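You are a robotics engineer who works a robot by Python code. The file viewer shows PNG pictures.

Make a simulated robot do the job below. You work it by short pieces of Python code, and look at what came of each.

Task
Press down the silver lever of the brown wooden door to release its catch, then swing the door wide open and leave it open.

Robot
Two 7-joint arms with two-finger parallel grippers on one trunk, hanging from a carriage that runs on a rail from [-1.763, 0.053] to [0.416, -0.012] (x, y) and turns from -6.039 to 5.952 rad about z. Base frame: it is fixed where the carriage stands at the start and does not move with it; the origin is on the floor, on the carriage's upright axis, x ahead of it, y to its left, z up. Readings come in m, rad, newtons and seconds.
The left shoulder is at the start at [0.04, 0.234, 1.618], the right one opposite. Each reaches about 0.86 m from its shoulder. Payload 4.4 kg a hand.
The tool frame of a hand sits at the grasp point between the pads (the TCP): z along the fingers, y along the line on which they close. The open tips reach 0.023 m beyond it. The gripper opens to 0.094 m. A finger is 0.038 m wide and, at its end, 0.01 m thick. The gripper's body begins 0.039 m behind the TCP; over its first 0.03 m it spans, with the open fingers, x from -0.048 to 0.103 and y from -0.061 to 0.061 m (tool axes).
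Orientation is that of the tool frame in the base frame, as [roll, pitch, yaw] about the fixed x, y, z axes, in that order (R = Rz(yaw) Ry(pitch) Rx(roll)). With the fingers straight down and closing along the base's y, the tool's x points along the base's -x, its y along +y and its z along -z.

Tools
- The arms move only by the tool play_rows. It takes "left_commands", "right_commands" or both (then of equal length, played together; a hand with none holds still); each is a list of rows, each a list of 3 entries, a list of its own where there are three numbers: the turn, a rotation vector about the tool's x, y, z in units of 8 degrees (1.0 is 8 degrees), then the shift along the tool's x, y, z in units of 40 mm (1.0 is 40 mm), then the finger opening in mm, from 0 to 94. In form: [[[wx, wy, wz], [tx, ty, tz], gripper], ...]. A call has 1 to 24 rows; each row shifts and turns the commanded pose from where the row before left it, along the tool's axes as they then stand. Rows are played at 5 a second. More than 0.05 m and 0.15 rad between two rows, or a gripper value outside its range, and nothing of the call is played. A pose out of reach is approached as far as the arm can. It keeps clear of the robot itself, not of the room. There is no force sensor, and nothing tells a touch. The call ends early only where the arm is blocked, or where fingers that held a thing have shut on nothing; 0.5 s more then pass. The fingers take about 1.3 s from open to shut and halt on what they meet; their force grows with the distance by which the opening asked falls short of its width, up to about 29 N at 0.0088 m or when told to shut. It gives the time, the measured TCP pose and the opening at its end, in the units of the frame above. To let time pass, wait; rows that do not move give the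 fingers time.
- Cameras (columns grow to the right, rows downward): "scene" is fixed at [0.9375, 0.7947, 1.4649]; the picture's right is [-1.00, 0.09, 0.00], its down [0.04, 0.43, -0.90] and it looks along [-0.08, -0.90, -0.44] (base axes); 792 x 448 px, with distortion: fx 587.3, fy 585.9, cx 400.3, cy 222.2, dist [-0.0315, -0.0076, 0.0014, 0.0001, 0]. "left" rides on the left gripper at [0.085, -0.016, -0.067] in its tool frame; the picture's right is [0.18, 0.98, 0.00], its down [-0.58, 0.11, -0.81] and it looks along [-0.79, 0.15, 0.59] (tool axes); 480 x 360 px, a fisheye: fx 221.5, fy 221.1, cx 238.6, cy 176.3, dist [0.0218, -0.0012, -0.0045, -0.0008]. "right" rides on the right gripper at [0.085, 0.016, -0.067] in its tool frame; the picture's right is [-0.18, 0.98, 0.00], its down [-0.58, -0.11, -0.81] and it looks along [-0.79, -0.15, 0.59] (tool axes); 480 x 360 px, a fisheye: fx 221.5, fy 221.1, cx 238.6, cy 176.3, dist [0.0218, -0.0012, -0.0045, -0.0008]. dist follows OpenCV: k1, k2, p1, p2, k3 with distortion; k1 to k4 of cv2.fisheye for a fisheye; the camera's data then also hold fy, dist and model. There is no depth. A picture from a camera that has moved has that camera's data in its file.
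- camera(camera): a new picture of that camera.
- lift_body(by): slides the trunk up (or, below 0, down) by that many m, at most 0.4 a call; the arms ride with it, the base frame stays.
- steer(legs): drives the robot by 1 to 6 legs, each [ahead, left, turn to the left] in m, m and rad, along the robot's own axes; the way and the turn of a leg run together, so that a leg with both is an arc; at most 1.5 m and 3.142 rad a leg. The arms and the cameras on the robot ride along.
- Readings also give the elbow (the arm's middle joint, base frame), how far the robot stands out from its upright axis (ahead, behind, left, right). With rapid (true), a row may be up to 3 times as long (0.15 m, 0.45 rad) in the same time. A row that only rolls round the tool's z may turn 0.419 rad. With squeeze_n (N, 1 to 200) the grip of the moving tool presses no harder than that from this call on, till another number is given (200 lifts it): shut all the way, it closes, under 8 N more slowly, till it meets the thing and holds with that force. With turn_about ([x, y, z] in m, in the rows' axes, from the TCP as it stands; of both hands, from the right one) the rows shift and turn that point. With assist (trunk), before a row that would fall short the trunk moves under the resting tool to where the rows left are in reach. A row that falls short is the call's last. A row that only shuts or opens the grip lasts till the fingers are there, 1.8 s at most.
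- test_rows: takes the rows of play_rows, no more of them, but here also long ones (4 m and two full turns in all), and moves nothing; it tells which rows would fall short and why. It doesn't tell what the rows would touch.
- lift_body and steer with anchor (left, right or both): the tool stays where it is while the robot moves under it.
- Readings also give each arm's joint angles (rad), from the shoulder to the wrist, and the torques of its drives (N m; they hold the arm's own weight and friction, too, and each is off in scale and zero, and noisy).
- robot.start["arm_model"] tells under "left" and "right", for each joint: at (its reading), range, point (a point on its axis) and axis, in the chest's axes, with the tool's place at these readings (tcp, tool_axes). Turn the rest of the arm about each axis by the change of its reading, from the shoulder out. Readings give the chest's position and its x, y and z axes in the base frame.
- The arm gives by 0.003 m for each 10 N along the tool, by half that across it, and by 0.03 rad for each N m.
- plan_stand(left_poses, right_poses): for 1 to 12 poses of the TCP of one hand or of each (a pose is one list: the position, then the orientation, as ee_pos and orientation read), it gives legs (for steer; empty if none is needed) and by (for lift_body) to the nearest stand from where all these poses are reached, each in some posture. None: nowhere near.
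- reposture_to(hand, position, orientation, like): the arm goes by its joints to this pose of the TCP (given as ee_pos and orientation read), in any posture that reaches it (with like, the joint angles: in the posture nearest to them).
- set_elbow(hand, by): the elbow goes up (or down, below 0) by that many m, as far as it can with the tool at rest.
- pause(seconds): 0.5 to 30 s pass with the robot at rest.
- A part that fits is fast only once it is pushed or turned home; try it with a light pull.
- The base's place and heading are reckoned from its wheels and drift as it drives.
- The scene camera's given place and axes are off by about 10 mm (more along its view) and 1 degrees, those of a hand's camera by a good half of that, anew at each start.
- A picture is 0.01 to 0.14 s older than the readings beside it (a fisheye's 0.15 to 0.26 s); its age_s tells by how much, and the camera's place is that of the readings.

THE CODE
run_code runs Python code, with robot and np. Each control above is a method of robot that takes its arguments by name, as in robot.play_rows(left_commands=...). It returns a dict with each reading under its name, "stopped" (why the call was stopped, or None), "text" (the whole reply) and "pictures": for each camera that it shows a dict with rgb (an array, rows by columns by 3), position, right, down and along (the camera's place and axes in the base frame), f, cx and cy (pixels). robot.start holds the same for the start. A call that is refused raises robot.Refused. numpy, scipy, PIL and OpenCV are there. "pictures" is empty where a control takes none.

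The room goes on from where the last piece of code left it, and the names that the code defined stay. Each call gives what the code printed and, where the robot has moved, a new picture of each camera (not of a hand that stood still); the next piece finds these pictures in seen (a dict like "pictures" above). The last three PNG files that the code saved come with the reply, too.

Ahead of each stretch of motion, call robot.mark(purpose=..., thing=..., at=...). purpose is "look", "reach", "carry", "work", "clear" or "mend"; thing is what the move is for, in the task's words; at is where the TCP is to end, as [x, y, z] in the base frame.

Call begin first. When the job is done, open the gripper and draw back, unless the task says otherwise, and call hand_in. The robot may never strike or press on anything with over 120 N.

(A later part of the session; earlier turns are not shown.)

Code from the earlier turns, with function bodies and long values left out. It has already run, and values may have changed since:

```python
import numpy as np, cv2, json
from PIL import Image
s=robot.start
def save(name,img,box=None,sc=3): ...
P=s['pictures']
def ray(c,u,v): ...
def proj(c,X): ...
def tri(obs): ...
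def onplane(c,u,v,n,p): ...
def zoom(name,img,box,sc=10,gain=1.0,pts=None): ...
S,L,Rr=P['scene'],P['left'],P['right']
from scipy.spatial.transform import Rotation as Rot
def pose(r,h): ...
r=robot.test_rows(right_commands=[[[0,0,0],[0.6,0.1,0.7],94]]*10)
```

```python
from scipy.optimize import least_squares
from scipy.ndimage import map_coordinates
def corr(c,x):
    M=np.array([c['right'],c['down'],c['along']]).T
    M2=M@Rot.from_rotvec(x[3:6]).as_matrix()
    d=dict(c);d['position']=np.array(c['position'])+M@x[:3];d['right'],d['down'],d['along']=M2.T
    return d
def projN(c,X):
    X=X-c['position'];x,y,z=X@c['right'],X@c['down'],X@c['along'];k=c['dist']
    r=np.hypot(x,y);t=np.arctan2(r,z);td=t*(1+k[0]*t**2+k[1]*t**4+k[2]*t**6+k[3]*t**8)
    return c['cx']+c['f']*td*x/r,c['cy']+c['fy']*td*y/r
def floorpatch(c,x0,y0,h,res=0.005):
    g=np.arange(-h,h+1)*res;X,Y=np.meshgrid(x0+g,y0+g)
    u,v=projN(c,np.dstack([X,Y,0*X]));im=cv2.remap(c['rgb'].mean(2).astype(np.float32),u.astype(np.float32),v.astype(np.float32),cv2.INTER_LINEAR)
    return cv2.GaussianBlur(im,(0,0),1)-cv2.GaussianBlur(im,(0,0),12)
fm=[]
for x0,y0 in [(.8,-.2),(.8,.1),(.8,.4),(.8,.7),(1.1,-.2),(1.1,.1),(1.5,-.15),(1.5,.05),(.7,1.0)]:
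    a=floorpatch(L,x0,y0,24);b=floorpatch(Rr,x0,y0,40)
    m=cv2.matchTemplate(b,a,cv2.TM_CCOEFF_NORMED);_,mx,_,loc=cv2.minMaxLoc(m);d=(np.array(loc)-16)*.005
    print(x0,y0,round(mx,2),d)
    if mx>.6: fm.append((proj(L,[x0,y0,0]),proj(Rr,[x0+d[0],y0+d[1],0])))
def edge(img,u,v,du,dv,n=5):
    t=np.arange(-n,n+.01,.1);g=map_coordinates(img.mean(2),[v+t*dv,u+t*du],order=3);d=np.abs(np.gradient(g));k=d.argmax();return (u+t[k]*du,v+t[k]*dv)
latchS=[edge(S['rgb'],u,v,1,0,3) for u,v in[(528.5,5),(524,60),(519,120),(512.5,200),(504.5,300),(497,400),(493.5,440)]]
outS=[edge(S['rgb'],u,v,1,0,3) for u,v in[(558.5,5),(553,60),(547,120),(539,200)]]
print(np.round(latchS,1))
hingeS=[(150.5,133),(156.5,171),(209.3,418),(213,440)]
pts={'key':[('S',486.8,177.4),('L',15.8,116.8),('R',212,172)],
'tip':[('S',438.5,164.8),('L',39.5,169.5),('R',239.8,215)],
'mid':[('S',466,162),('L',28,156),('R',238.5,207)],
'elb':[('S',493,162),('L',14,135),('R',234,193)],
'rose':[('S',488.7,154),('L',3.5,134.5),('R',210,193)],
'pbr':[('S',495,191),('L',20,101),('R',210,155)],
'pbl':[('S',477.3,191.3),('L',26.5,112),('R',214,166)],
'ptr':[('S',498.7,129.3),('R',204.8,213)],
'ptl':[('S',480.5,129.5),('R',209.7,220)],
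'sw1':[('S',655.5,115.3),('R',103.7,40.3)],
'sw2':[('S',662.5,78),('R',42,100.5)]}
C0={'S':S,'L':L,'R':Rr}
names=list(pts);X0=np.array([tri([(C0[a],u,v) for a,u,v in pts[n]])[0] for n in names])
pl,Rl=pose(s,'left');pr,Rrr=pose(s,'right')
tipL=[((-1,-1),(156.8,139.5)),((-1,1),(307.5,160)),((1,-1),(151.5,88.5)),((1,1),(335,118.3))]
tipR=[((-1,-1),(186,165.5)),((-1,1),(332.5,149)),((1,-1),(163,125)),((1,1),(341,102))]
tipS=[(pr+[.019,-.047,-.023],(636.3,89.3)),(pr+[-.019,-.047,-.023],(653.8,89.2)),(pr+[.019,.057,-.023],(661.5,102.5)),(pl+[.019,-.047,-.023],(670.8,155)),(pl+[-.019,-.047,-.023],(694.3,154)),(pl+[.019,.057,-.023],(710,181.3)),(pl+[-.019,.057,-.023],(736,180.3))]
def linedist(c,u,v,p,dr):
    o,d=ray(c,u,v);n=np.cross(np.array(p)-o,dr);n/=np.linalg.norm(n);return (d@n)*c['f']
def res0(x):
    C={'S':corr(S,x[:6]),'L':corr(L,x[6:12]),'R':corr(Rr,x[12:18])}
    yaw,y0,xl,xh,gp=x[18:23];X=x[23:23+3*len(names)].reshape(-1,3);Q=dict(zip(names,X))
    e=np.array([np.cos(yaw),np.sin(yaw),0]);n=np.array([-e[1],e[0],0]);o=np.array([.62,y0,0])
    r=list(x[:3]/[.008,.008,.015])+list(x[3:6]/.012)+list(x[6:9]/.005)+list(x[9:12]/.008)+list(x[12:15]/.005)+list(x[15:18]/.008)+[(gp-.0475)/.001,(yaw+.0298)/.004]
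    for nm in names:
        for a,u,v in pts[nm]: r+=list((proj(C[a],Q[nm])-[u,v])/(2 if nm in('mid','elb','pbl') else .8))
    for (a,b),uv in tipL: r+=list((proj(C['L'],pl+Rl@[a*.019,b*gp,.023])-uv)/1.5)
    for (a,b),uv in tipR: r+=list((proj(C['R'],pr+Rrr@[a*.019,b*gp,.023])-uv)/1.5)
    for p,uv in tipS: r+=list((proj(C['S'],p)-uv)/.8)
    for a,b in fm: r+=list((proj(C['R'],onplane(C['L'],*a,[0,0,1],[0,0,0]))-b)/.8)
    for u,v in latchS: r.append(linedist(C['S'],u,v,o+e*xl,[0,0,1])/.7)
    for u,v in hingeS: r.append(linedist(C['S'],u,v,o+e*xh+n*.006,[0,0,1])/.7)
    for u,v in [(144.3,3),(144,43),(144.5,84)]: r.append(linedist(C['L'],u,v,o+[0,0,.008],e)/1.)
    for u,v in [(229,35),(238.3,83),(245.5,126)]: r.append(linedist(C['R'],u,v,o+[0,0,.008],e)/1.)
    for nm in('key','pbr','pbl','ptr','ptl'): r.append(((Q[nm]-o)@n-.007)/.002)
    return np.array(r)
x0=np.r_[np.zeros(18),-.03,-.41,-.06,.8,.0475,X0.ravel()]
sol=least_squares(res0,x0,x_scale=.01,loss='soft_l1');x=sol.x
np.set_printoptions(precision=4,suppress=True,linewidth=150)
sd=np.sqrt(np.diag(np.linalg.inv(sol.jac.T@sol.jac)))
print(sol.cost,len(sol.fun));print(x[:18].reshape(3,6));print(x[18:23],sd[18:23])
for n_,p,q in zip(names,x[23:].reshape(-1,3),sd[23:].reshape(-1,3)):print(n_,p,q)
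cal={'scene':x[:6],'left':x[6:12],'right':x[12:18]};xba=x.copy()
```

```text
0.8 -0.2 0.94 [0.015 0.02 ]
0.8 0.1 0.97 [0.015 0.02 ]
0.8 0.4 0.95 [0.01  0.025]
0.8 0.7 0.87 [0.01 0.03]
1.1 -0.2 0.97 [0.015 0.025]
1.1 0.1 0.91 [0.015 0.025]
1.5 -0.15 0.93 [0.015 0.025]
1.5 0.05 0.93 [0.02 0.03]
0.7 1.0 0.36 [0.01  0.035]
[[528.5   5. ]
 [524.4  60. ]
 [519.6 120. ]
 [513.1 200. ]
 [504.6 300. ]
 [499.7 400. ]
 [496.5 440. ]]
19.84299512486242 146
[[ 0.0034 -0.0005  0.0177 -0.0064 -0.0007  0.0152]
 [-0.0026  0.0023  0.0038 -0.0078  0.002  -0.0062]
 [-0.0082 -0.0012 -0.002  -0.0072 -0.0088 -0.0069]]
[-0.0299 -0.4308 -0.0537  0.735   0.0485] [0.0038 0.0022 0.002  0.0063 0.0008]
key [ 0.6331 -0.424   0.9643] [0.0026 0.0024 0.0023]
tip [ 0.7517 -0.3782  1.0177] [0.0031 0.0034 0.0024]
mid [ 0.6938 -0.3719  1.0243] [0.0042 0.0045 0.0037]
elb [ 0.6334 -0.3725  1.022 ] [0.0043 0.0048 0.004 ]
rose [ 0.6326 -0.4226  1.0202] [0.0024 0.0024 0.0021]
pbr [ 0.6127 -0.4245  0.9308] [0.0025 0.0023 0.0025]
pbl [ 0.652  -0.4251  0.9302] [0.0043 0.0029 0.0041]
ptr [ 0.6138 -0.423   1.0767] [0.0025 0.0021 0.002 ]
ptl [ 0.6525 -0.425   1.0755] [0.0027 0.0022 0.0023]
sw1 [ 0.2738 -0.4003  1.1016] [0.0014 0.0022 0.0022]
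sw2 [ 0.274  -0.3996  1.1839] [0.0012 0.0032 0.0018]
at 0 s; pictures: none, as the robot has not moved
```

```python
AM=s['arm_model']
def fk(h,q,chest=(0,0,1.618),hd=0):
    m=AM[h];R=np.eye(3);t=np.zeros(3);J=[]
    for i in range(7):
        p=np.array(m['point'][i]);a=np.array(m['axis'][i]);J.append(R@p+t)
        Ri=Rot.from_rotvec(a/np.linalg.norm(a)*(q[i]-m['at'][i])).as_matrix()
        t=R@(p-Ri@p)+t;R=R@Ri
    B=Rot.from_euler('z',hd).as_matrix();c=np.array(chest)
    return B@(R@np.array(m['tcp'])+t)+c,B@R@np.array(m['tool_axes']).T,np.array([B@j+c for j in J])
def ik(h,p,R,q0,chest,hd,w=.01):
    rg=np.array(AM[h]['range'])
    def f(q):
        a,b,_=fk(h,q,chest,hd);return np.r_[(a-p)*5,Rot.from_matrix(b@R.T).as_rotvec(),w*(q-q0)]
    so=least_squares(f,np.clip(q0,rg[:,0]+.02,rg[:,1]-.02),bounds=(rg[:,0],rg[:,1]));return so.x,np.linalg.norm(so.fun[:6])
D=np.radians
yaw=-.0299;ex=np.array([np.cos(yaw),np.sin(yaw),0]);nn=np.array([-ex[1],ex[0],0]);up=np.array([0,0,1.])
H=np.array([.62,-.4308,0])+.735*ex+.006*nn
piv=np.array([.6326,-.4226,1.021])
def rv(a,ang): return Rot.from_rotvec(np.array(a)*ang).as_matrix()
def graspR(alpha=20,droop=6):
    z=-nn*np.cos(D(alpha))+ex*np.sin(D(alpha));y=-up;R=np.array([np.cross(y,z),y,z]).T
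    return rv(nn,D(droop))@R
G=piv+.085*ex+.048*nn;RG=graspR()
def hold(th,ph,G_=None,R_=None):
    G_=G if G_ is None else G_;R_=RG if R_ is None else R_
    A=rv(nn,D(th));p=piv+A@(G_-piv);B=rv(up,-D(ph));return H+B@(p-H),B@A@R_
def doordist(p,ph):
    B=rv(up,-D(ph));q=B.T@(p-H);a=-(q@ex);b=q@nn
    return np.hypot(max(0,a-.79,-a),max(0,b+.006,-.05-b))
def segd(a,b,ph): return min(doordist(a+(b-a)*t,ph) for t in np.linspace(0,1,30))
print(H,G,RG)
ch=(.33,-.01,1.258);q=np.array(s['left_joint angles'])
p0,R0,_=fk('left',q,ch,0)
for t in np.linspace(0,1,9)[1:]:
    q,e=ik('left',p0+(G-p0)*t,rv(Rot.from_matrix(RG@R0.T).as_rotvec(),t)@R0,q,ch,0)
for th,ph in[(0,0),(20,0),(40,0),(40,5),(20,10),(0,15),(0,25),(0,35),(0,40),(0,45)]:
    p,R=hold(th,ph);q,e=ik('left',p,R,q,ch,0);J=fk('left',q,ch,0)[2]
    print(th,ph,p.round(3),q.round(2),round(e,3),J[3].round(2),round(segd(J[3],J[5],ph),3))
qt=np.array([-.36,.06,0,1.02,0,-.62,0]);print(fk('right',qt))
```

```text
[ 1.3549 -0.4468  0.    ] [ 0.719  -0.3772  1.021 ] [[-0.9444 -0.1045  0.3119]
 [-0.3139  0.0031 -0.9494]
 [ 0.0982 -0.9945 -0.0358]]
0 0 [ 0.719 -0.377  1.021] [ 0.38 -0.4  -0.98  1.35  0.61 -0.4   1.2 ] 0.0 [0.51 0.05 0.95] 0.209
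20 0 [ 0.714 -0.377  0.992] [ 0.37 -0.4  -0.98  1.33  0.59 -0.5   1.53] 0.0 [0.51 0.05 0.95] 0.209
40 0 [ 0.699 -0.377  0.966] [ 0.35 -0.4  -0.97  1.32  0.63 -0.6   1.8 ] 0.0 [0.5  0.05 0.95] 0.209
40 5 [ 0.708 -0.32   0.966] [ 0.39 -0.24 -0.98  1.48  0.83 -0.69  1.73] 0.0 [0.52 0.11 0.93] 0.209
20 10 [ 0.736 -0.267  0.992] [ 0.5  -0.08 -1.01  1.58  1.08 -0.59  1.36] 0.0 [0.56 0.17 0.94] 0.209
0 15 [ 0.759 -0.215  1.021] [ 0.52  0.02 -0.93  1.64  1.41 -0.62  0.79] 0.0 [0.57 0.21 0.94] 0.209
0 25 [ 0.808 -0.115  1.021] [ 0.56  0.14 -0.73  1.56  1.78 -0.97  0.51] 0.0 [0.59 0.26 0.95] 0.209
0 35 [ 0.874 -0.025  1.021] [ 0.71  0.19 -0.62  1.25  2.02 -1.36  0.3 ] 0.0 [0.63 0.28 0.99] 0.189
0 40 [0.913 0.015 1.021] [ 0.83  0.17 -0.6   0.98  2.08 -1.58  0.18] 0.0 [0.66 0.27 1.03] 0.154
0 45 [0.954 0.052 1.021] [ 1.07  0.08 -0.62  0.43  2.07 -1.85 -0.07] 0.001 [0.71 0.23 1.1 ] 0.098
(array([ 0.1191, -0.2776,  0.8195]), array([[-0.9989, -0.0211,  0.0407],
       [-0.0234,  0.9982, -0.0552],
       [-0.0395, -0.0561, -0.9976]]), array([[ 0.04  , -0.1614,  1.618 ],
       [ 0.04  , -0.2344,  1.618 ],
       [ 0.0005, -0.2411,  1.5131],
       [-0.0624, -0.2568,  1.2572],
       [-0.0233, -0.2617,  1.1559],
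       [ 0.1125, -0.2686,  0.9812],
       [ 0.1148, -0.2717,  0.9263]]))
at 0 s; pictures: none, as the robot has not moved
```

```python
def rows_from(p,R,path):
    rows=[]
    for p2,R2,g in path:
        w=Rot.from_matrix(R.T@R2).as_rotvec()/D(8);t=R.T@(p2-p)/.04
        rows.append([w.tolist(),t.tolist(),float(g)]);p,R=p2,R2
    return rows
def slerp(R0,R1,t): return rv(Rot.from_matrix(R1@R0.T).as_rotvec(),t)@R0
for dx,hd,dz in[(.33,0,-.36),(.36,0,-.33),(.33,-12,-.33),(.33,-12,-.28)]:
    ch=np.array([dx,-.03*dx,1.618+dz]);B=rv(up,D(hd))
    p0=B@(pl-[0,0,1.618])+ch;R0=B@Rl
    pre=G-.1*RG[:,2]
    path=[(p0+(pre-p0)*t,slerp(R0,RG,t),60) for t in(.33,.66,1)]+[(*hold(a,b),60) for a,b in[(0,0),(20,0),(45,0),(45,5),(20,10),(0,15),(0,25),(0,35),(0,40),(0,45),(0,50)]]
    print(dx,hd,dz,robot.test_rows(left_commands=rows_from(p0,R0,path))['text'])
```

```text
0.33 0 -0.36 left hand would fall short: row 3, 4, 5, 6, 7, 8, 14 (row 3: the arm would meet the robot's body; short by 0.044 m and 0.192 rad; no clear posture reaches the last pose from here; with assist the robot looks for a place from which the rows are in reach)
0.36 0 -0.33 left hand would fall short: row 3, 4, 5, 6, 7, 8, 9, 14 (row 3: the arm would meet the other arm; short by 0.075 m and 0.297 rad; the last pose is in reach with the trunk moved by -0.1 m; with assist the robot looks for a place from which the rows are in reach)
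0.33 -12 -0.33 left hand would fall short: row 4, 5, 6, 14 (row 4: the arm would meet the other arm; short by 0.03 m and 0.0 rad; the last pose is in reach with the trunk moved by -0.05 m; with assist the robot looks for a place from which the rows are in reach)
0.33 -12 -0.28 left hand would fall short: row 4, 5, 6, 14 (row 4: the arm would meet the other arm; short by 0.026 m and 0.0 rad; the last pose is in reach with the trunk moved by -0.1 m; with assist the robot looks for a place from which the rows are in reach)
at 0 s; pictures: scene
```

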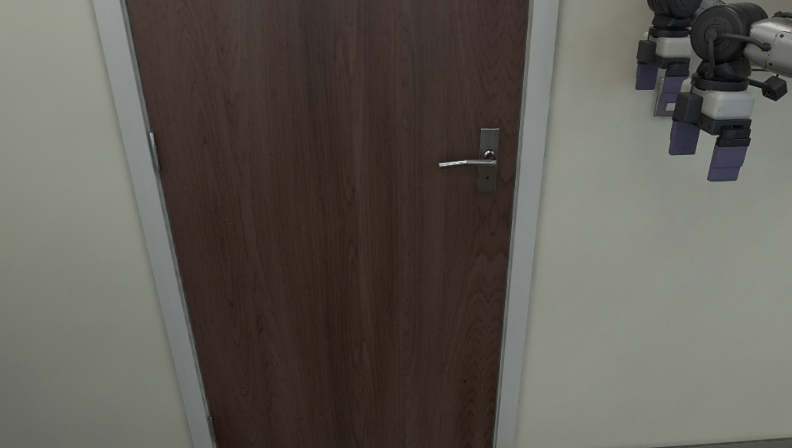

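```python
qt=np.array([-.30,.03,.15,1.12,0,-.70,.1]);pt,Rt,Jt=fk('right',qt);print(pt,Rt,Jt[3])
for dx,hd,dz in[(.33,0,-.36),(.36,0,-.33),(.33,-8,-.33),(.33,-12,-.33),(.33,-12,-.28)]:
    ch=np.array([dx,-.03*dx,1.618+dz]);B=rv(up,D(hd))
    p0=B@(pl-[0,0,1.618])+ch;R0=B@Rl
    pre=G-.1*RG[:,2]
    path=[(p0+(pre-p0)*t,slerp(R0,RG,t),60) for t in(.33,.66,1)]+[(*hold(a,b),60) for a,b in[(0,0),(20,0),(45,0),(45,5),(20,10),(0,15),(0,25),(0,35),(0,40),(0,45),(0,50)]]
    print(dx,hd,dz,robot.test_rows(left_commands=rows_from(p0,R0,path),right_commands=rows_from(pr,Rrr,[(pt,Rt,60)]*len(path)))['text'],fk('right',qt,ch,D(hd))[0])
```

```text
[ 0.1918 -0.3114  0.8484] [[-0.9659  0.2316  0.1161]
 [ 0.2222  0.971  -0.0883]
 [-0.1332 -0.0595 -0.9893]] [-0.0411 -0.2502  1.2515]
0.33 0 -0.36 left hand would fall short: row 14 (row 14: the arm is stretched; short by 0.049 m and 0.07 rad; no clear posture reaches the last pose from here; with assist the robot looks for a place from which the rows are in reach) [ 0.5218 -0.3213  0.4884]
0.36 0 -0.33 left hand would fall short: row 14 (row 14: the arm is stretched; short by 0.03 m and 0.052 rad; the last pose is in reach with the trunk moved by -0.1 m; with assist the robot looks for a place from which the rows are in reach) [ 0.5518 -0.3222  0.5184]
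0.33 -8 -0.33 left hand would fall short: row 14 (row 14: the arm is stretched; short by 0.027 m and 0.052 rad; the last pose is in reach with the trunk moved by -0.1 m; with assist the robot looks for a place from which the rows are in reach) [ 0.4766 -0.345   0.5184]
0.33 -12 -0.33 left hand would fall short: row 14 (row 14: the arm is stretched; short by 0.013 m and 0.017 rad; the last pose is in reach with the trunk moved by -0.05 m; with assist the robot looks for a place from which the rows are in reach) [ 0.4529 -0.3544  0.5184]
0.33 -12 -0.28 left hand would fall short: row 14 (row 14: the arm is stretched; short by 0.034 m and 0.052 rad; the last pose is in reach with the trunk moved by -0.1 m; with assist the robot looks for a place from which the rows are in reach) [ 0.4529 -0.3544  0.5684]
at 0 s; pictures: scene
```

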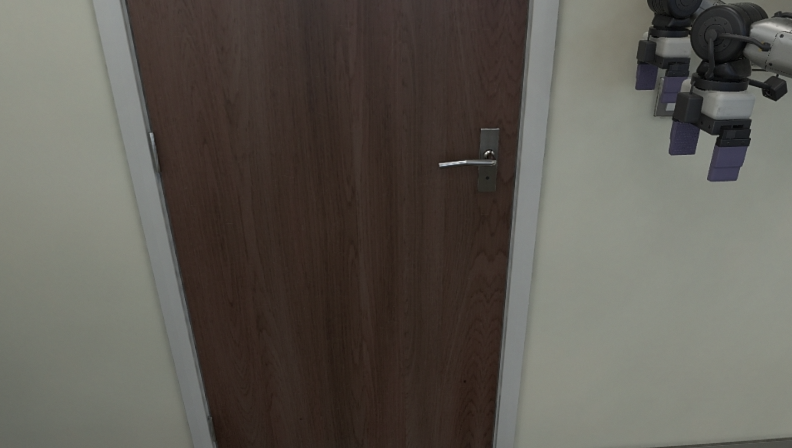

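```python
pt=np.array([.15,-.22,.86]);Rt=rv([0,1,0],D(-8))@Rrr
qt,e=ik('right',pt,Rt,np.array([-.38,.08,-.15,1.2,0,-.7,0]),(0,0,1.618),0,w=.01);print(qt,e)
q0=np.array(s['right_joint angles'])
for t in np.linspace(0,1,6):
    a,b,J=fk('right',q0+(qt-q0)*t);print(a,J[3],J[5],b[:,2])
# push check
def pushpose(ph,rad,z,hdg,pitch=30,gap=0):
    B=rv(up,-D(ph));c=H+B@(-ex*rad-nn*(.05+gap))+up*z
    R=rv(up,D(hdg))@rv([0,1,0],-D(90-pitch))@np.diag([-1.,1,-1])
    return c-R@[-.019,0,.023],R
ch=(.41,-.012,1.258);hd=D(35);q=qt.copy();p0,R0,J=fk('right',q,ch,hd);print(p0,J[3],J[1],doordist(p0,42),doordist(J[1],42))
p1,R1=pushpose(42,.5,.92,35,gap=.05)
path=[(p0+(p1-p0)*t,slerp(R0,R1,t)) for t in(.25,.5,.75,1)]+[pushpose(ph,.5,.92,35-(ph-42)*.5) for ph in(42,55,70,80,90)]
for p,R in path:
    q,e=ik('right',p,R,q,ch,hd);print(p,q.round(2),round(e,3),fk('right',q,ch,hd)[2][3])
```

```text
[-0.433   0.0204 -0.0743  1.2545 -0.0359 -0.6815  0.0998] 2.7241538808574657e-05
[ 0.3391 -0.2933  1.1982] [ 0.0317 -0.3162  1.2514] [ 0.3392 -0.2933  1.3602] [-0.0007  0.0004 -1.    ]
[ 0.337  -0.2861  1.1215] [ 0.0073 -0.301   1.2497] [ 0.3324 -0.2874  1.2834] [ 0.0287  0.0082 -0.9996]
[ 0.3161 -0.2766  1.0447] [-0.0171 -0.2858  1.2502] [ 0.3069 -0.2768  1.2065] [ 0.0568  0.0017 -0.9984]
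[ 0.2767 -0.2632  0.9726] [-0.0414 -0.2705  1.253 ] [ 0.2631 -0.2618  1.134 ] [ 0.0841 -0.0086 -0.9964]
[ 0.2205 -0.2446  0.9097] [-0.0654 -0.2551  1.258 ] [ 0.2024 -0.2427  1.0707] [ 0.1117 -0.0121 -0.9937]
[ 0.15 -0.22  0.86] [-0.0888 -0.2396  1.2651] [ 0.1273 -0.2201  1.0204] [ 0.1402  0.0006 -0.9901]
[ 0.6591 -0.1062  0.5   ] [ 0.4747 -0.2592  0.9051] [ 0.5772 -0.1811  1.258 ] 0.18463691627709994 0.2953284008256518
[ 0.7194 -0.1272  0.6038] [-0.6   0.14 -0.04  1.69  0.07 -0.72  0.08] 0.0 [ 0.4561 -0.3287  0.9344]
[ 0.7797 -0.1483  0.7075] [-0.7   0.27  0.05  1.99  0.19 -0.69  0.1 ] 0.0 [ 0.4636 -0.3841  0.963 ]
[ 0.8399 -0.1693  0.8113] [-0.77  0.4   0.2   2.19  0.34 -0.63  0.13] 0.0 [ 0.4881 -0.4302  0.9913]
[ 0.9002 -0.1904  0.915 ] [-0.81  0.54  0.4   2.3   0.5  -0.53  0.18] 0.0 [ 0.5247 -0.4669  1.0199]
[ 0.9348 -0.1543  0.915 ] [-0.62  0.55  0.32  2.25  0.46 -0.64  0.2 ] 0.0 [ 0.565  -0.4394  0.9855]
[ 1.0128 -0.0703  0.915 ] [-0.2   0.42  0.15  2.08  0.24 -0.87  0.25] 0.0 [ 0.6368 -0.3297  0.9181]
[1.123  0.0017 0.915 ] [ 0.19  0.31  0.06  1.71  0.05 -0.9   0.27] 0.0 [ 0.7243 -0.2176  0.9142]
[1.205  0.0327 0.915 ] [ 0.45  0.26  0.05  1.36 -0.05 -0.8   0.31] 0.0 [ 0.7845 -0.1569  0.9455]
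[1.2909 0.0489 0.915 ] [ 0.75  0.25  0.05  0.84 -0.19 -0.6   0.39] 0.0 [ 0.8519 -0.1039  1.0136]
at 0 s; pictures: none, as the robot has not moved
```

```python
robot.mark(purpose='clear',thing='brown wooden door',at=pt.tolist())
r=robot.reposture_to(hand='right',position=pt.tolist(),orientation=Rot.from_matrix(Rt).as_euler('xyz').tolist(),like=qt.tolist())
print(r['text'])
if r['stopped'] is None and np.linalg.norm(np.array(r['right_ee_pos'])-pt)<.02:
    robot.mark(purpose='reach',thing='silver lever',at=G.tolist())
    r=robot.steer(legs=[[.335,-.010,0]]);print(r['text'])
    if r['stopped'] is None:
        r=robot.lift_body(by=-.38);print(r['text'])
```

```text
time_s: 2.3
left_ee_pos: [0.4458, 0.0495, 1.1852]
left_orientation: [-3.141, 0.0, 3.141]
left_finger_gap: 0.0944
left_joint angles: [0.613, 0.302, -1.056, 1.651, 0.677, -1.705, 1.035]
left_joint torques: [15.23, -2.54, 4.82, 6.35, -0.06, 0.15, 0.09]
left_elbow: [0.2631, 0.32, 1.3271]
right_ee_pos: [0.1502, -0.2199, 0.859]
right_orientation: [-3.14, 0.144, 3.14]
right_finger_gap: 0.0941
right_joint angles: [-0.431, 0.023, -0.079, 1.25, -0.042, -0.675, 0.113]
right_joint torques: [-1.79, -0.11, -0.14, 4.53, 0.05, 0.03, -0.03]
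right_elbow: [-0.0883, -0.2398, 1.265]
trunk travel left (down, up): [-0.755, 0.015]
robot x, y, heading: [-0.001, 0.0008, -0.002]
stands out: [0.499, 0.163, 0.396, 0.295]
chest position: [0.0001, 0.0012, 1.6185]
chest axes: [[1.0, 0.0, 0.0], [0.0, 1.0, 0.0], [0.0, 0.0, 1.0]]
time_s: 4.8
left_ee_pos: [0.7769, 0.043, 1.1852]
left_orientation: [3.141, 0.0, -3.133]
left_finger_gap: 0.0944
left_joint angles: [0.613, 0.302, -1.056, 1.651, 0.677, -1.705, 1.035]
left_joint torques: [15.42, -2.28, 4.93, 6.21, -0.04, 0.15, 0.1]
left_elbow: [0.5921, 0.3108, 1.3276]
right_ee_pos: [0.4827, -0.2278, 0.8594]
right_orientation: [3.141, 0.142, -3.137]
right_finger_gap: 0.0941
right_joint angles: [-0.431, 0.023, -0.079, 1.251, -0.042, -0.679, 0.113]
right_joint torques: [-1.24, -0.46, -0.12, 4.18, 0.01, 0.12, -0.02]
right_elbow: [0.2451, -0.2501, 1.2672]
trunk travel left (down, up): [-0.756, 0.014]
robot x, y, heading: [0.3334, -0.0105, 0.006]
stands out: [0.499, 0.163, 0.396, 0.295]
chest position: [0.3312, -0.0094, 1.6183]
chest axes: [[1.0, 0.0076, 0.0001], [-0.0076, 1.0, 0.0], [-0.0001, 0.0, 1.0]]
time_s: 9.9
left_ee_pos: [0.7771, 0.0432, 0.8064]
left_orientation: [3.141, 0.0, -3.133]
left_finger_gap: 0.0944
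left_joint angles: [0.613, 0.302, -1.056, 1.651, 0.677, -1.707, 1.035]
left_joint torques: [14.83, -3.14, 4.55, 5.92, -0.13, 0.21, 0.05]
left_elbow: [0.5936, 0.3122, 0.9495]
right_ee_pos: [0.483, -0.2267, 0.4807]
right_orientation: [3.141, 0.142, -3.137]
right_finger_gap: 0.0941
right_joint angles: [-0.433, 0.023, -0.079, 1.251, -0.042, -0.679, 0.115]
right_joint torques: [-1.47, -0.98, 0.02, 3.88, -0.04, 0.25, -0.04]
right_elbow: [0.2435, -0.251, 0.8865]
trunk travel left (down, up): [-0.376, 0.394]
robot x, y, heading: [0.3329, -0.0082, 0.01]
stands out: [0.499, 0.163, 0.396, 0.295]
chest position: [0.3309, -0.0091, 1.2383]
chest axes: [[1.0, 0.0076, 0.0001], [-0.0076, 1.0, 0.0], [-0.0001, 0.0, 1.0]]
at 10 s; pictures: scene, right, left
```

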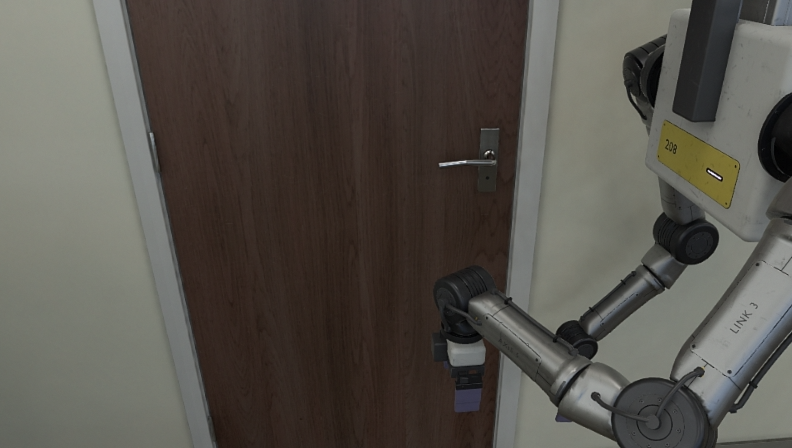

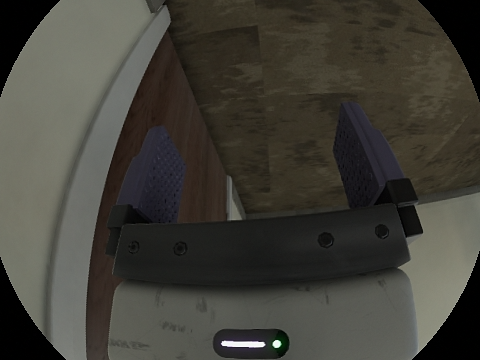

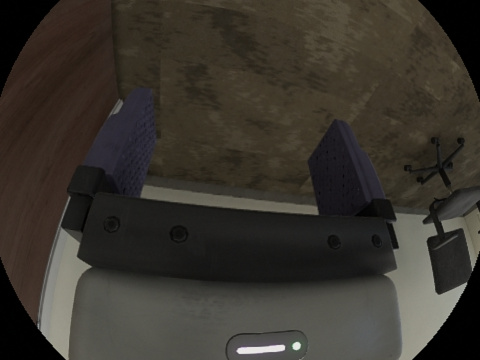

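```python
P1=seen;r1=r
Sc=corr(S,cal['scene'])
p0,R0=pose(r,'left')
print([proj(Sc,p0+R0@[a*.019,.057,.023]) for a in(-1,1)])
def ease(n,a=.25):
    t=(np.arange(n*20)+.5)/(n*20);v=np.minimum(1,np.minimum(t,1-t)/a);c=np.cumsum(v);return (c/c[-1])[19::20]
pre=G-.07*RG[:,2];c1=pre-.12*RG[:,2]
path=[((1-t)**2*p0+2*t*(1-t)*c1+t*t*pre,slerp(R0,RG,t),94-44*t) for t in ease(16)]
rows=rows_from(p0,R0,path)
print(max(np.linalg.norm(a[0]) for a in rows)*D(8),max(np.linalg.norm(a[1]) for a in rows)*.04)
t=robot.test_rows(left_commands=rows);print(t['text'])
if 'every row' in t['text']:
    robot.mark(purpose='reach',thing='silver lever',at=G.tolist())
    r=robot.play_rows(left_commands=rows);print(r['text']);print(pre,Rot.from_matrix(RG).as_euler('xyz'))
zoom('a.png',P1['scene']['rgb'],(425,340,525,430),8,1.5,pts=[proj(Sc,p0+R0@[a*.019,.057,.023]) for a in(-1,1)])
```

```text
[array([453.8272, 414.1109]), array([477.7451, 412.0317])]
0.13149826627432834 0.0481098292555704
every row is in reach
time_s: 13.4
left_ee_pos: [0.6959, -0.3105, 1.0227]
left_orientation: [-1.611, -0.099, -2.82]
left_finger_gap: 0.05
left_joint angles: [0.438, -0.185, -1.112, 1.677, 0.372, -0.482, 1.648]
left_joint torques: [11.31, -12.76, 2.24, 8.43, -0.08, 1.17, 0.14]
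left_elbow: [0.5383, 0.1299, 0.9145]
right_ee_pos: [0.4832, -0.2266, 0.4803]
right_orientation: [3.141, 0.142, -3.137]
right_finger_gap: 0.0941
right_joint angles: [-0.433, 0.023, -0.079, 1.253, -0.042, -0.681, 0.115]
right_joint torques: [-1.97, 0.39, -0.2, 4.3, -0.03, 0.06, -0.02]
right_elbow: [0.2441, -0.2501, 0.8849]
left joints allow a turn about the tool's z of: [6.283, 0.0]
trunk travel left (down, up): [-0.376, 0.394]
robot x, y, heading: [0.3329, -0.0082, 0.01]
stands out: [0.396, 0.163, 0.301, 0.332]
chest position: [0.3313, -0.0089, 1.2394]
chest axes: [[1.0, 0.0077, 0.0002], [-0.0077, 1.0, 0.0], [-0.0002, 0.0, 1.0]]
[ 0.6972 -0.3107  1.0235] [-1.6067 -0.0984 -2.8207]
at 13 s; pictures: scene, left, a.png
```

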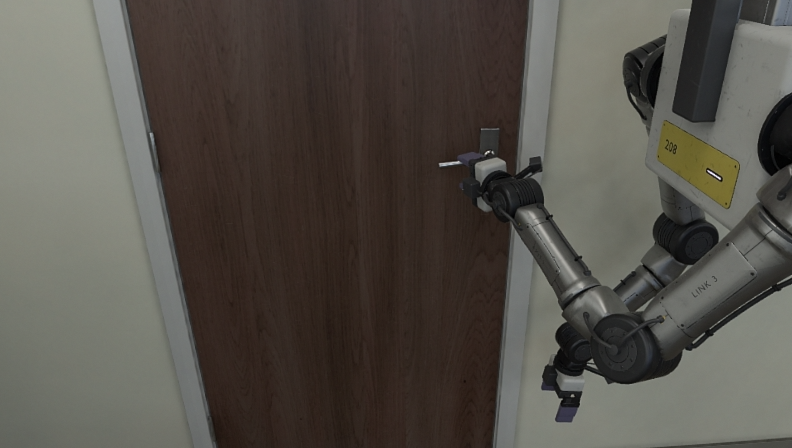

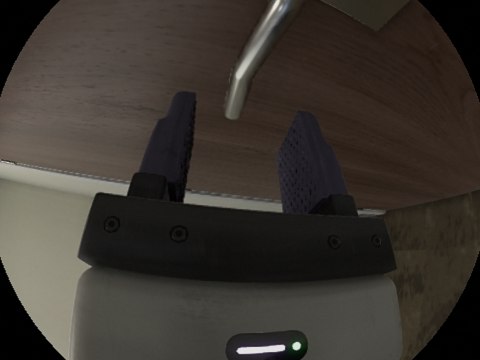

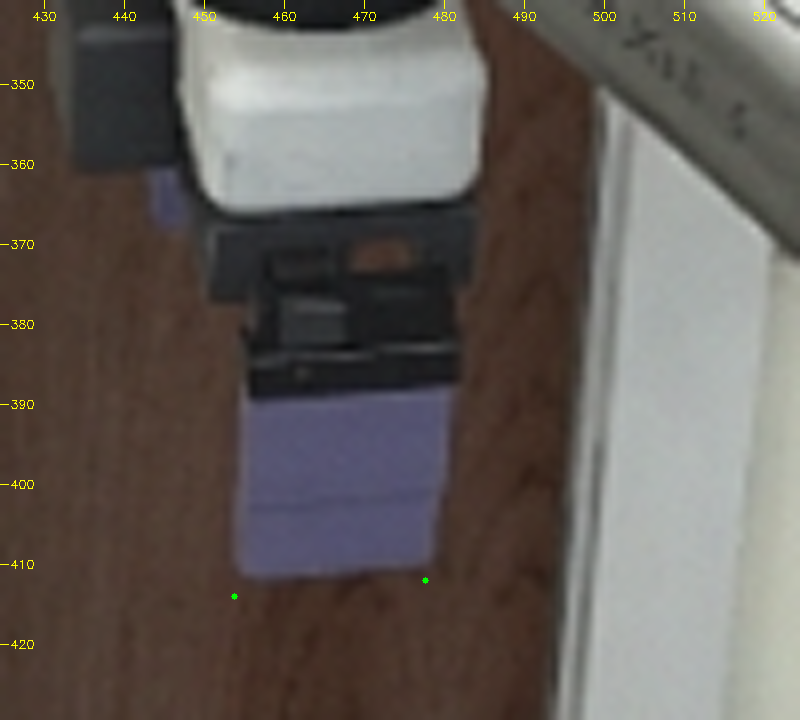

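```python
P2=seen;r2=r
L2=corr(seen['left'],cal['left']);Q=dict(zip(names,xba[23:].reshape(-1,3)))
p0,R0=pose(r,'left')
pp=[proj(L2,Q[k]) for k in('tip','mid','elb','pbl','pbr','key')]+[proj(L2,p0+R0@[a*.019,b*.026,.023]) for a in(-1,1) for b in(-1,1)]+[proj(L2,H+up*z) for z in(.2,.3,.6,.95,1.05,1.4,1.7,1.8)]
zoom('a.png',seen['left']['rgb'],(150,0,430,220),5,1.8,pts=pp)
zoom('b.png',seen['scene']['rgb'],(425,115,535,215),10,1.5,pts=[proj(Sc,p0+R0@[a*.019,b*.035,.023]) for a in(-1,1) for b in(-1,1)])
zoom('c.png',seen['left']['rgb'],(0,130,240,230),6,1.8,pts=pp)
```

```text
at 13 s; pictures: a.png, b.png, c.png
```

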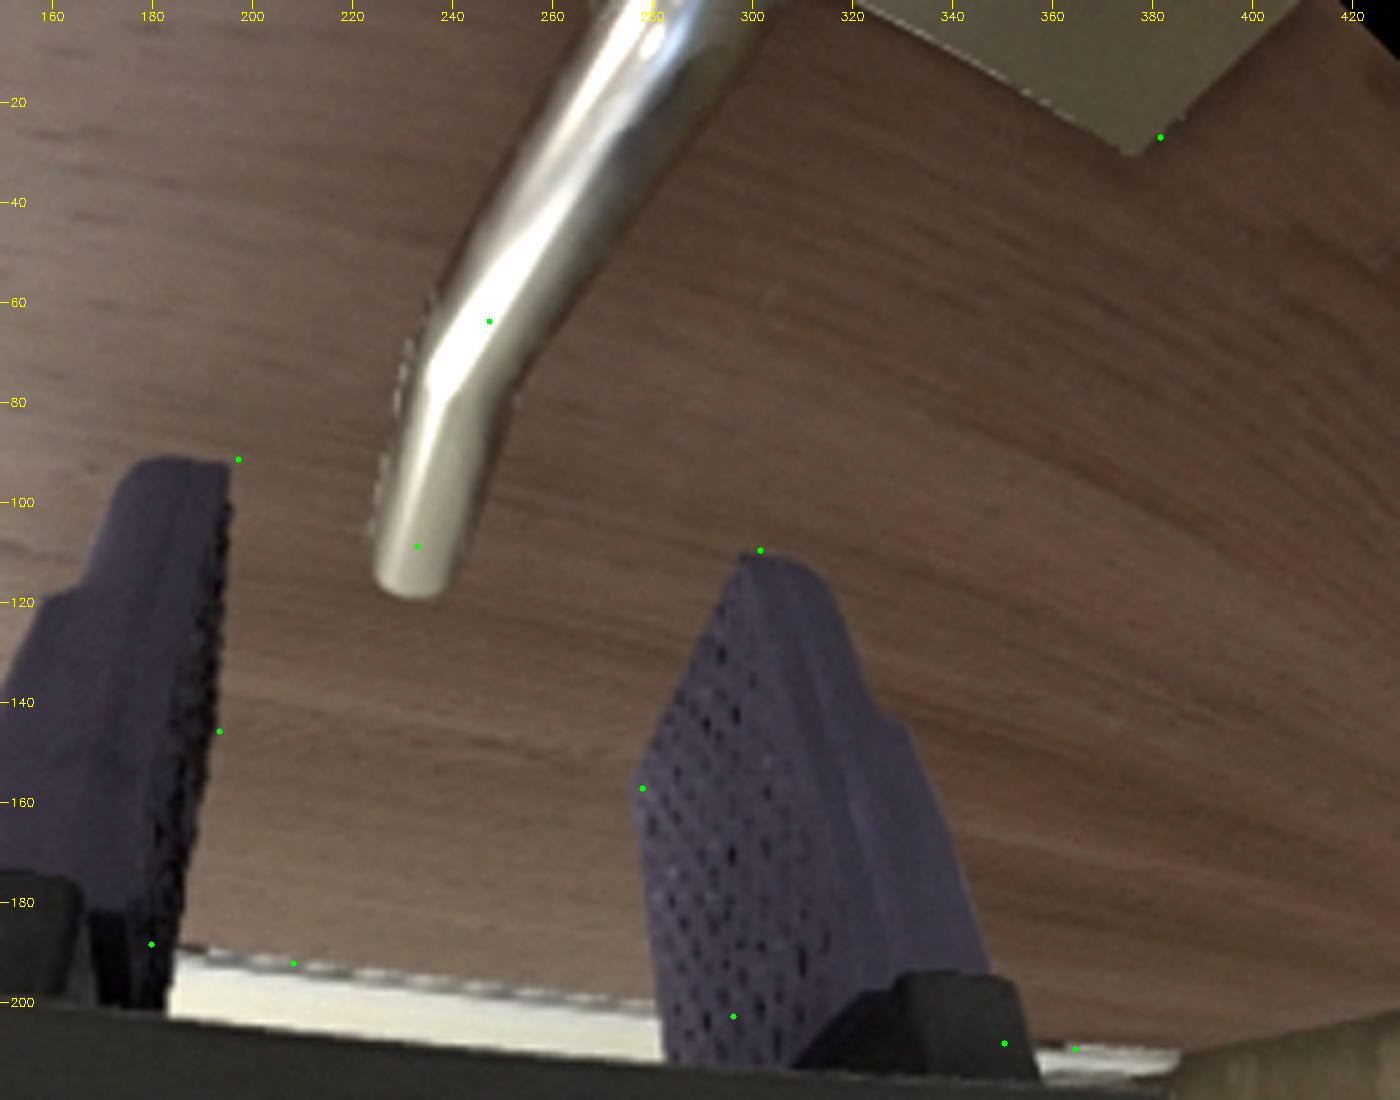

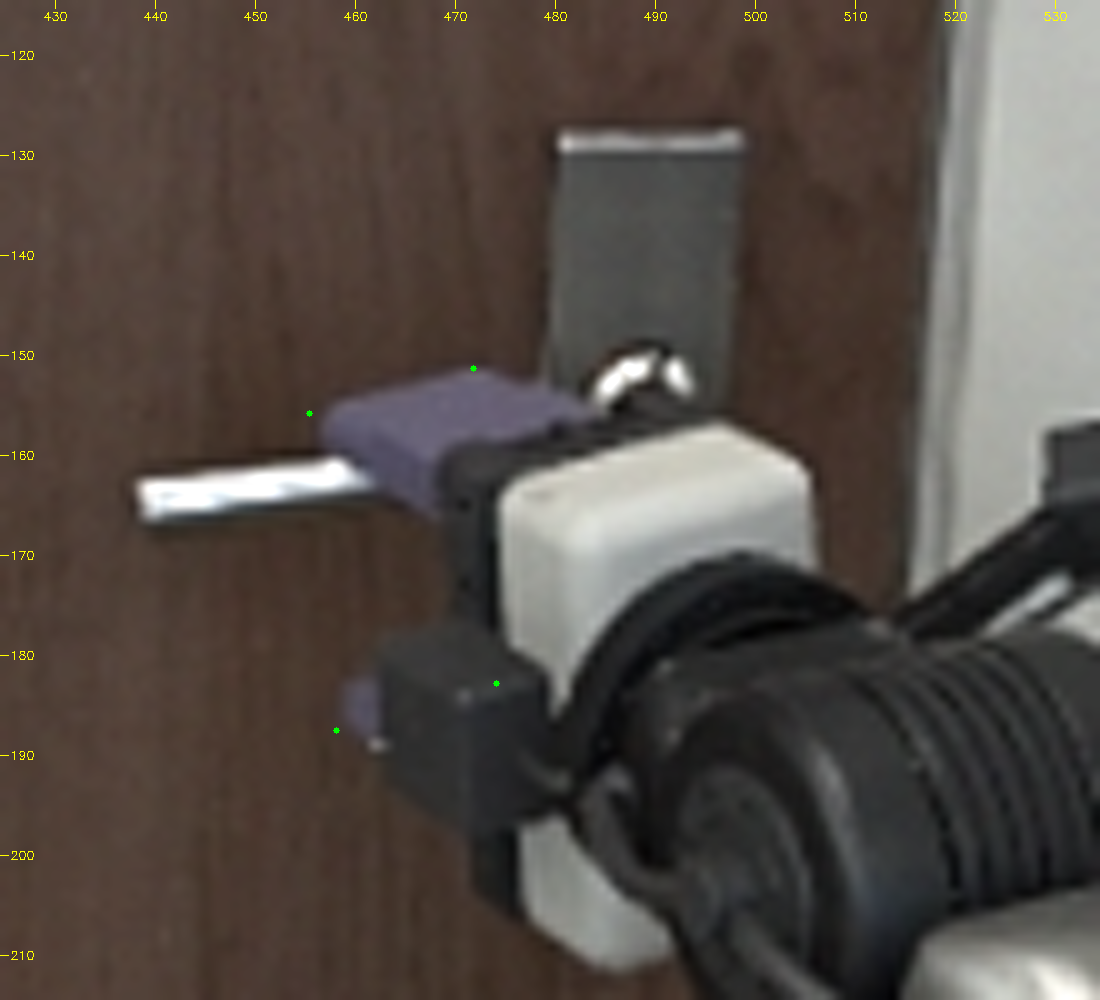

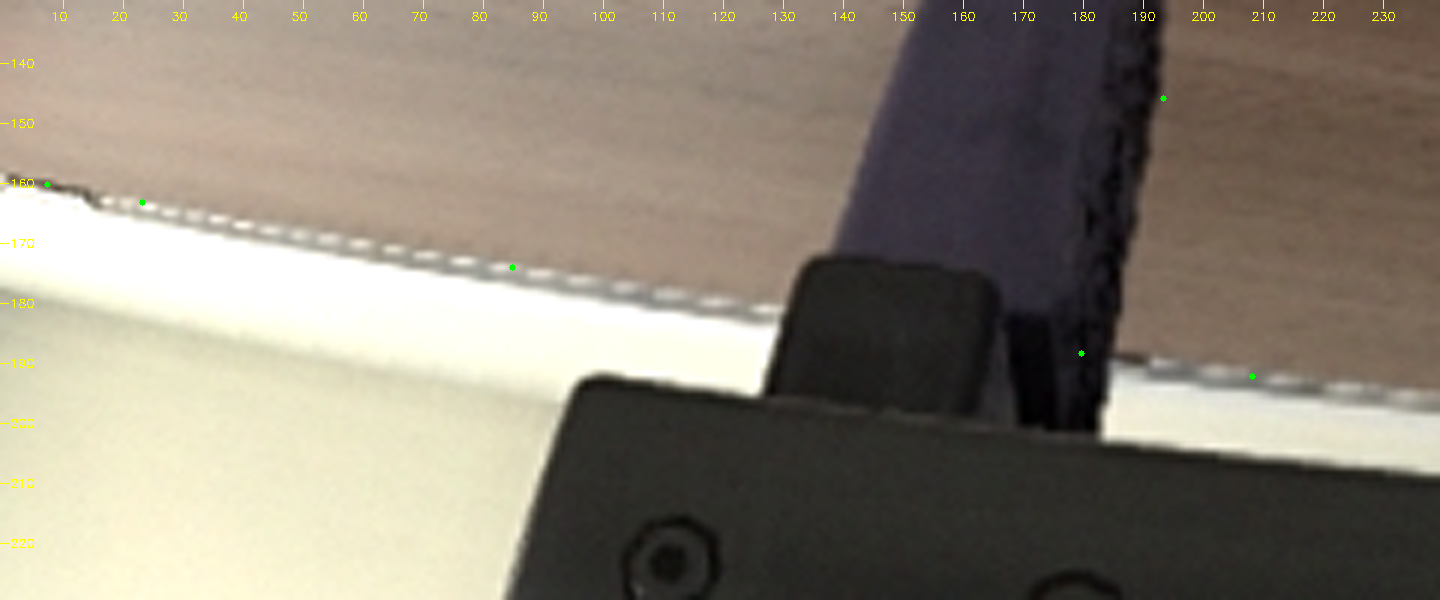

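```python
print('tip',tri([(Sc,438.5,164.8),(L2,232,114.5)]))
print('mid',tri([(Sc,466,162),(L2,241.5,74)]))
print('pbl',tri([(Sc,477.3,191.3),(L2,375.5,31)]))
print('near elb',onplane(L2,285,2,nn,[.64,-.369,0]))
a=ray(L2,227,95)[1];b=ray(L2,247,99)[1];print(np.arccos(a@b)*np.linalg.norm(np.array([.72,-.37,1.022])-L2['position']))
```

```text
tip (array([ 0.7517, -0.3728,  1.0188]), [array([-0. ,  0.3]), array([-0.7, -0.4])])
mid (array([ 0.6951, -0.3633,  1.0268]), [array([-0. , -0.1]), array([0.3, 0.2])])
pbl (array([ 0.6558, -0.4191,  0.9351]), [array([-0.3, -0.5]), array([1.5, 0.5])])
near elb [ 0.6467 -0.3692  1.0222]
0.013894220107111476
at 13 s; pictures: none, as the robot has not moved
```

```python
piv=np.array([.6345,-.418,1.0225]);H=H+[.001,.004,0]
G=np.array([.721,-.373,1.023]);RG=graspR(20,7)
p0,R0=pose(r,'left')
path=[(p0+(G-p0)*t,slerp(R0,RG,t),50-14*t) for t in ease(5)]+[(G,RG,0)]
robot.mark(purpose='reach',thing='silver lever',at=G.tolist())
r=robot.play_rows(left_commands=rows_from(p0,R0,path));print(r['text']);print(G,Rot.from_matrix(RG).as_euler('xyz'));r3=r
```

```text
time_s: 16.1
left_ee_pos: [0.7225, -0.372, 1.0202]
left_orientation: [-1.618, -0.133, -2.818]
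left_finger_gap: 0.0159
left_joint angles: [0.696, -0.278, -1.293, 1.4, 0.11, -0.335, 2.194]
left_joint torques: [17.87, -18.39, 7.28, 11.95, -0.86, 2.94, -0.31]
left_elbow: [0.6045, 0.097, 0.9734]
right_ee_pos: [0.4821, -0.2271, 0.4806]
right_orientation: [3.141, 0.142, -3.137]
right_finger_gap: 0.0941
right_joint angles: [-0.433, 0.023, -0.079, 1.255, -0.042, -0.682, 0.115]
right_joint torques: [-1.55, -0.15, -0.11, 4.39, -0.03, 0.08, -0.04]
right_elbow: [0.2441, -0.2501, 0.8849]
left joints allow a turn about the tool's z of: [6.283, -0.175]
trunk travel left (down, up): [-0.376, 0.394]
robot x, y, heading: [0.3329, -0.0082, 0.01]
stands out: [0.421, 0.164, 0.305, 0.394]
chest position: [0.3308, -0.0089, 1.2376]
chest axes: [[1.0, 0.0077, -0.0004], [-0.0077, 1.0, 0.0003], [0.0004, -0.0003, 1.0]]
[ 0.721 -0.373  1.023] [-1.6128 -0.1148 -2.82  ]
at 16 s; pictures: scene, left
```

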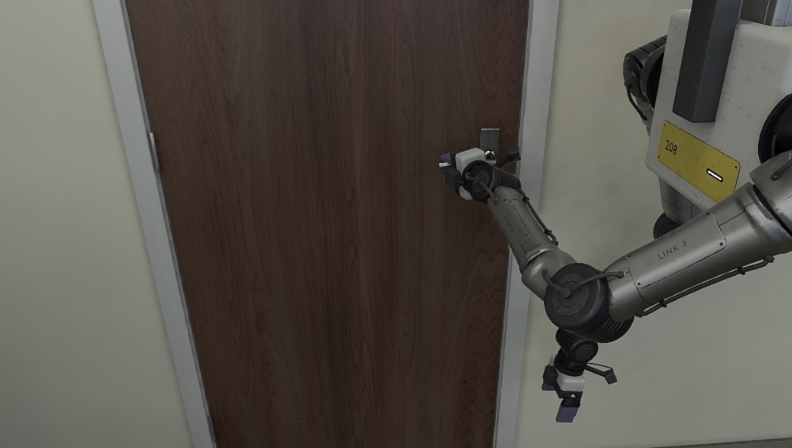

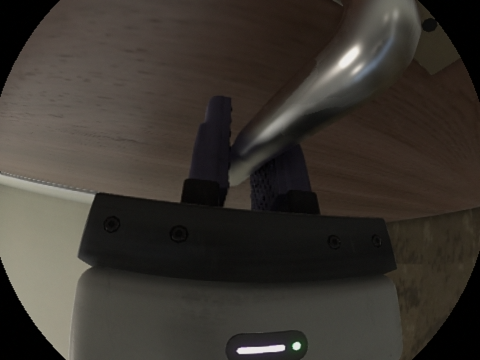

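```python
def axes_(h,q):
    m=AM[h];R=np.eye(3);A=[]
    for i in range(7):
        a=np.array(m['axis'][i]);a/=np.linalg.norm(a);A.append(R@a);R=R@rv(a,q[i]-m['at'][i])
    return np.array(A)
def greg(h,q):
    p,R,J=fk(h,q);A=axes_(h,q);cols=[]
    for pt_,n in[(J[3],3),(J[5],5),(p,7)]:
        cols.append([A[i]@np.cross(pt_-J[i],up*9.81) if i<n else 0 for i in range(7)])
    return np.array(cols).T
free=[('left',s),('left',r1),('left',r2),('right',s),('right',r1),('right',r2)]
Wt=1/np.array([1,1,.6,.6,.2,.2,.2])
Aa=np.vstack([greg(h,a[h+'_joint angles'])*Wt[:,None] for h,a in free]);bb=np.hstack([np.array(a[h+'_joint torques'])*Wt for h,a in free])
ms=np.linalg.lstsq(Aa,bb,rcond=None)[0];print(ms)
def wrench(h,a):
    q=a[h+'_joint angles'];p,R,J=fk(h,q);A=axes_(h,q)
    Jt=np.array([np.r_[np.cross(A[i],p-J[i]),A[i]] for i in range(7)])
    d=np.array(a[h+'_joint torques'])-greg(h,q)@ms
    w=np.linalg.lstsq(np.vstack([Jt*Wt[:,None],np.diag([.02]*3+[.5]*3)]),np.r_[d*Wt,np.zeros(6)],rcond=None)[0]
    B=np.array(a['chest axes']).T
    return np.r_[B@w[:3],B@w[3:]].round(1)
print([wrench(*f) for f in free],wrench('left',r3))
G=np.array([.7222,-.3725,1.0205]);piv=np.array([.635,-.418,1.021]);RG=graspR(20,7.5)
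p0,R0=pose(r,'left')
full=[(*hold(a,b),0) for a,b in[(10,0),(20,0),(30,0),(40,0),(50,0),(50,5),(20,10),(0,15),(0,25),(0,35),(0,40),(0,45)]]
print(robot.test_rows(left_commands=rows_from(p0,R0,full))['text'])
pc,Rc=np.array([.721,-.373,1.023]),graspR(20,7)
path=[(*hold(30*t,0),0) for t in ease(7)]
rows=rows_from(p0,R0,path)
t=robot.test_rows(left_commands=rows);print(t['text'])
if 'every row' in t['text']:
    robot.mark(purpose='work',thing='silver lever',at=hold(40,0)[0].tolist())
    r=robot.play_rows(left_commands=rows);print(r['text']);print(path[-1][0],Rot.from_matrix(path[-1][1]).as_euler('xyz'),wrench('left',r));r4=r
```

```text
[2.9251 1.3852 0.8033]
[array([-1.3, -2.7,  0.9,  0.4, -0.3,  0.1]), array([-0.4, -4. , -0.8,  0.5, -0.3,  0. ]), array([-3.3, -1.6,  2.8,  0.5,  0.2,  0.9]), array([-1.7, -0.8, -2.6, -0. , -0.2,  0.1]), array([ 1.1,  0.8, -6. , -0.2, -0. , -0. ]), array([-0.1, -0.3, -1.7,  0.1,  0.1,  0. ])] [-1.9 -3.6 11.7  0.1 -0.4  0.3]
every row is in reach
every row is in reach
time_s: 17.8
left_ee_pos: [0.7117, -0.3723, 0.9821]
left_orientation: [-1.804, -0.577, -2.753]
left_finger_gap: 0.0159
left_joint angles: [0.66, -0.281, -1.281, 1.37, 0.41, -0.429, 2.32]
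left_joint torques: [13.46, -17.29, 2.66, 9.8, 0.72, 1.98, 0.37]
left_elbow: [0.5918, 0.0937, 0.9655]
right_ee_pos: [0.4837, -0.2275, 0.4793]
right_orientation: [3.141, 0.142, -3.137]
right_finger_gap: 0.0941
right_joint angles: [-0.433, 0.023, -0.079, 1.255, -0.042, -0.681, 0.115]
right_joint torques: [-1.66, -0.24, 0.07, 3.99, -0.04, 0.2, -0.01]
right_elbow: [0.2441, -0.2501, 0.8849]
left joints allow a turn about the tool's z of: [6.283, 0.0]
trunk travel left (down, up): [-0.376, 0.394]
robot x, y, heading: [0.3329, -0.0082, 0.01]
stands out: [0.418, 0.162, 0.306, 0.394]
chest position: [0.3328, -0.0089, 1.2391]
chest axes: [[1.0, 0.0077, 0.0005], [-0.0077, 1.0, 0.0003], [-0.0005, -0.0003, 1.0]]
[ 0.7105 -0.3721  0.9777] [-1.8274 -0.609  -2.7414] [-4.9 -6.2  3.1  0.   0.4 -0.4]
at 18 s; pictures: scene, left
```

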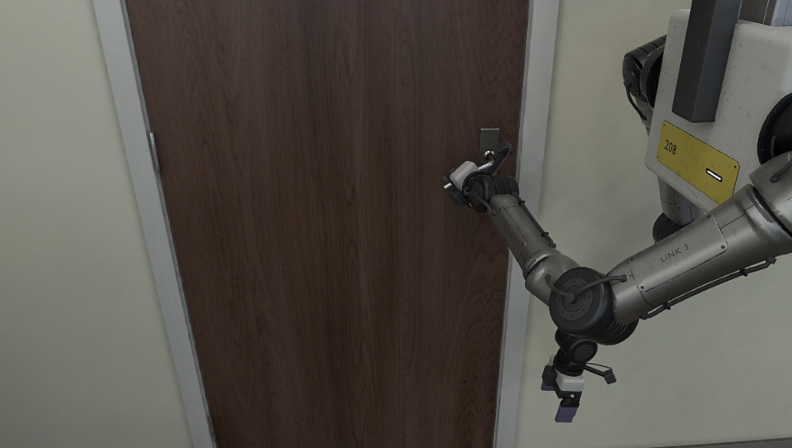

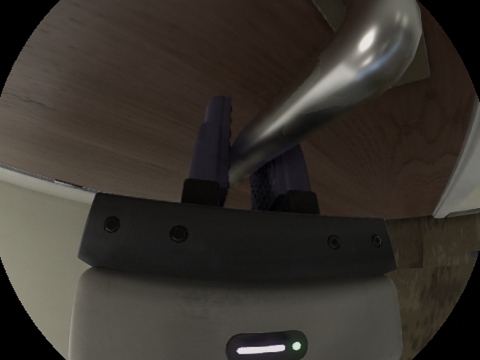

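```python
def levang(a,ph=0):
    p,R=pose(a,'left');B=rv(up,D(ph));q=H+B@(p-H)-piv;g=G-piv
    return np.degrees(np.arctan2(-q[2],q@ex)-np.arctan2(-g[2],g@ex)),np.degrees(Rot.from_matrix(B@R@RG.T).as_rotvec()),np.hypot(q[2],q@ex),q@nn
print(levang(r3),levang(r))
p0,R0=pose(r,'left')
path=[(*hold(a,0),0) for a in(31,35,38,39.5)]
r=robot.play_rows(left_commands=rows_from(p0,R0,path));print(r['text']);print(path[-1][0],levang(r),wrench('left',r));r5=r
```

```text
(np.float64(0.19855341725253373), array([-0.0635,  0.5851,  0.0788]), np.float64(0.08608941205003262), np.float64(0.048595299493672216)) (np.float64(26.9871616128296), array([ 0.5571, 27.8662,  0.0142]), np.float64(0.08475389857740633), np.float64(0.047972561698649274))
time_s: 18.9
left_ee_pos: [0.7024, -0.3731, 0.9677]
left_orientation: [-1.928, -0.768, -2.679]
left_finger_gap: 0.0159
left_joint angles: [0.656, -0.278, -1.293, 1.363, 0.524, -0.466, 2.419]
left_joint torques: [11.99, -15.94, 1.89, 9.31, 0.5, 1.38, 0.19]
left_elbow: [0.5913, 0.094, 0.9659]
right_ee_pos: [0.4844, -0.2269, 0.4791]
right_orientation: [3.141, 0.142, -3.137]
right_finger_gap: 0.0941
right_joint angles: [-0.431, 0.023, -0.079, 1.251, -0.042, -0.679, 0.115]
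right_joint torques: [-1.95, -0.46, -0.18, 4.41, -0.11, 0.0, 0.05]
right_elbow: [0.245, -0.2491, 0.8852]
left joints allow a turn about the tool's z of: [6.283, 0.0]
trunk travel left (down, up): [-0.376, 0.394]
robot x, y, heading: [0.3329, -0.0082, 0.01]
stands out: [0.414, 0.161, 0.306, 0.394]
chest position: [0.3331, -0.0088, 1.2394]
chest axes: [[1.0, 0.0077, 0.0009], [-0.0077, 1.0, 0.0004], [-0.0009, -0.0004, 1.0]]
[ 0.7023 -0.3719  0.966 ] (np.float64(38.57792393672737), array([ 1.1635, 40.1145, -0.1156]), np.float64(0.08485593217668318), np.float64(0.04689489070704972)) [-7.9 -3.4  1.4  0.2  0.1  0.4]
at 19 s; pictures: scene, left
```

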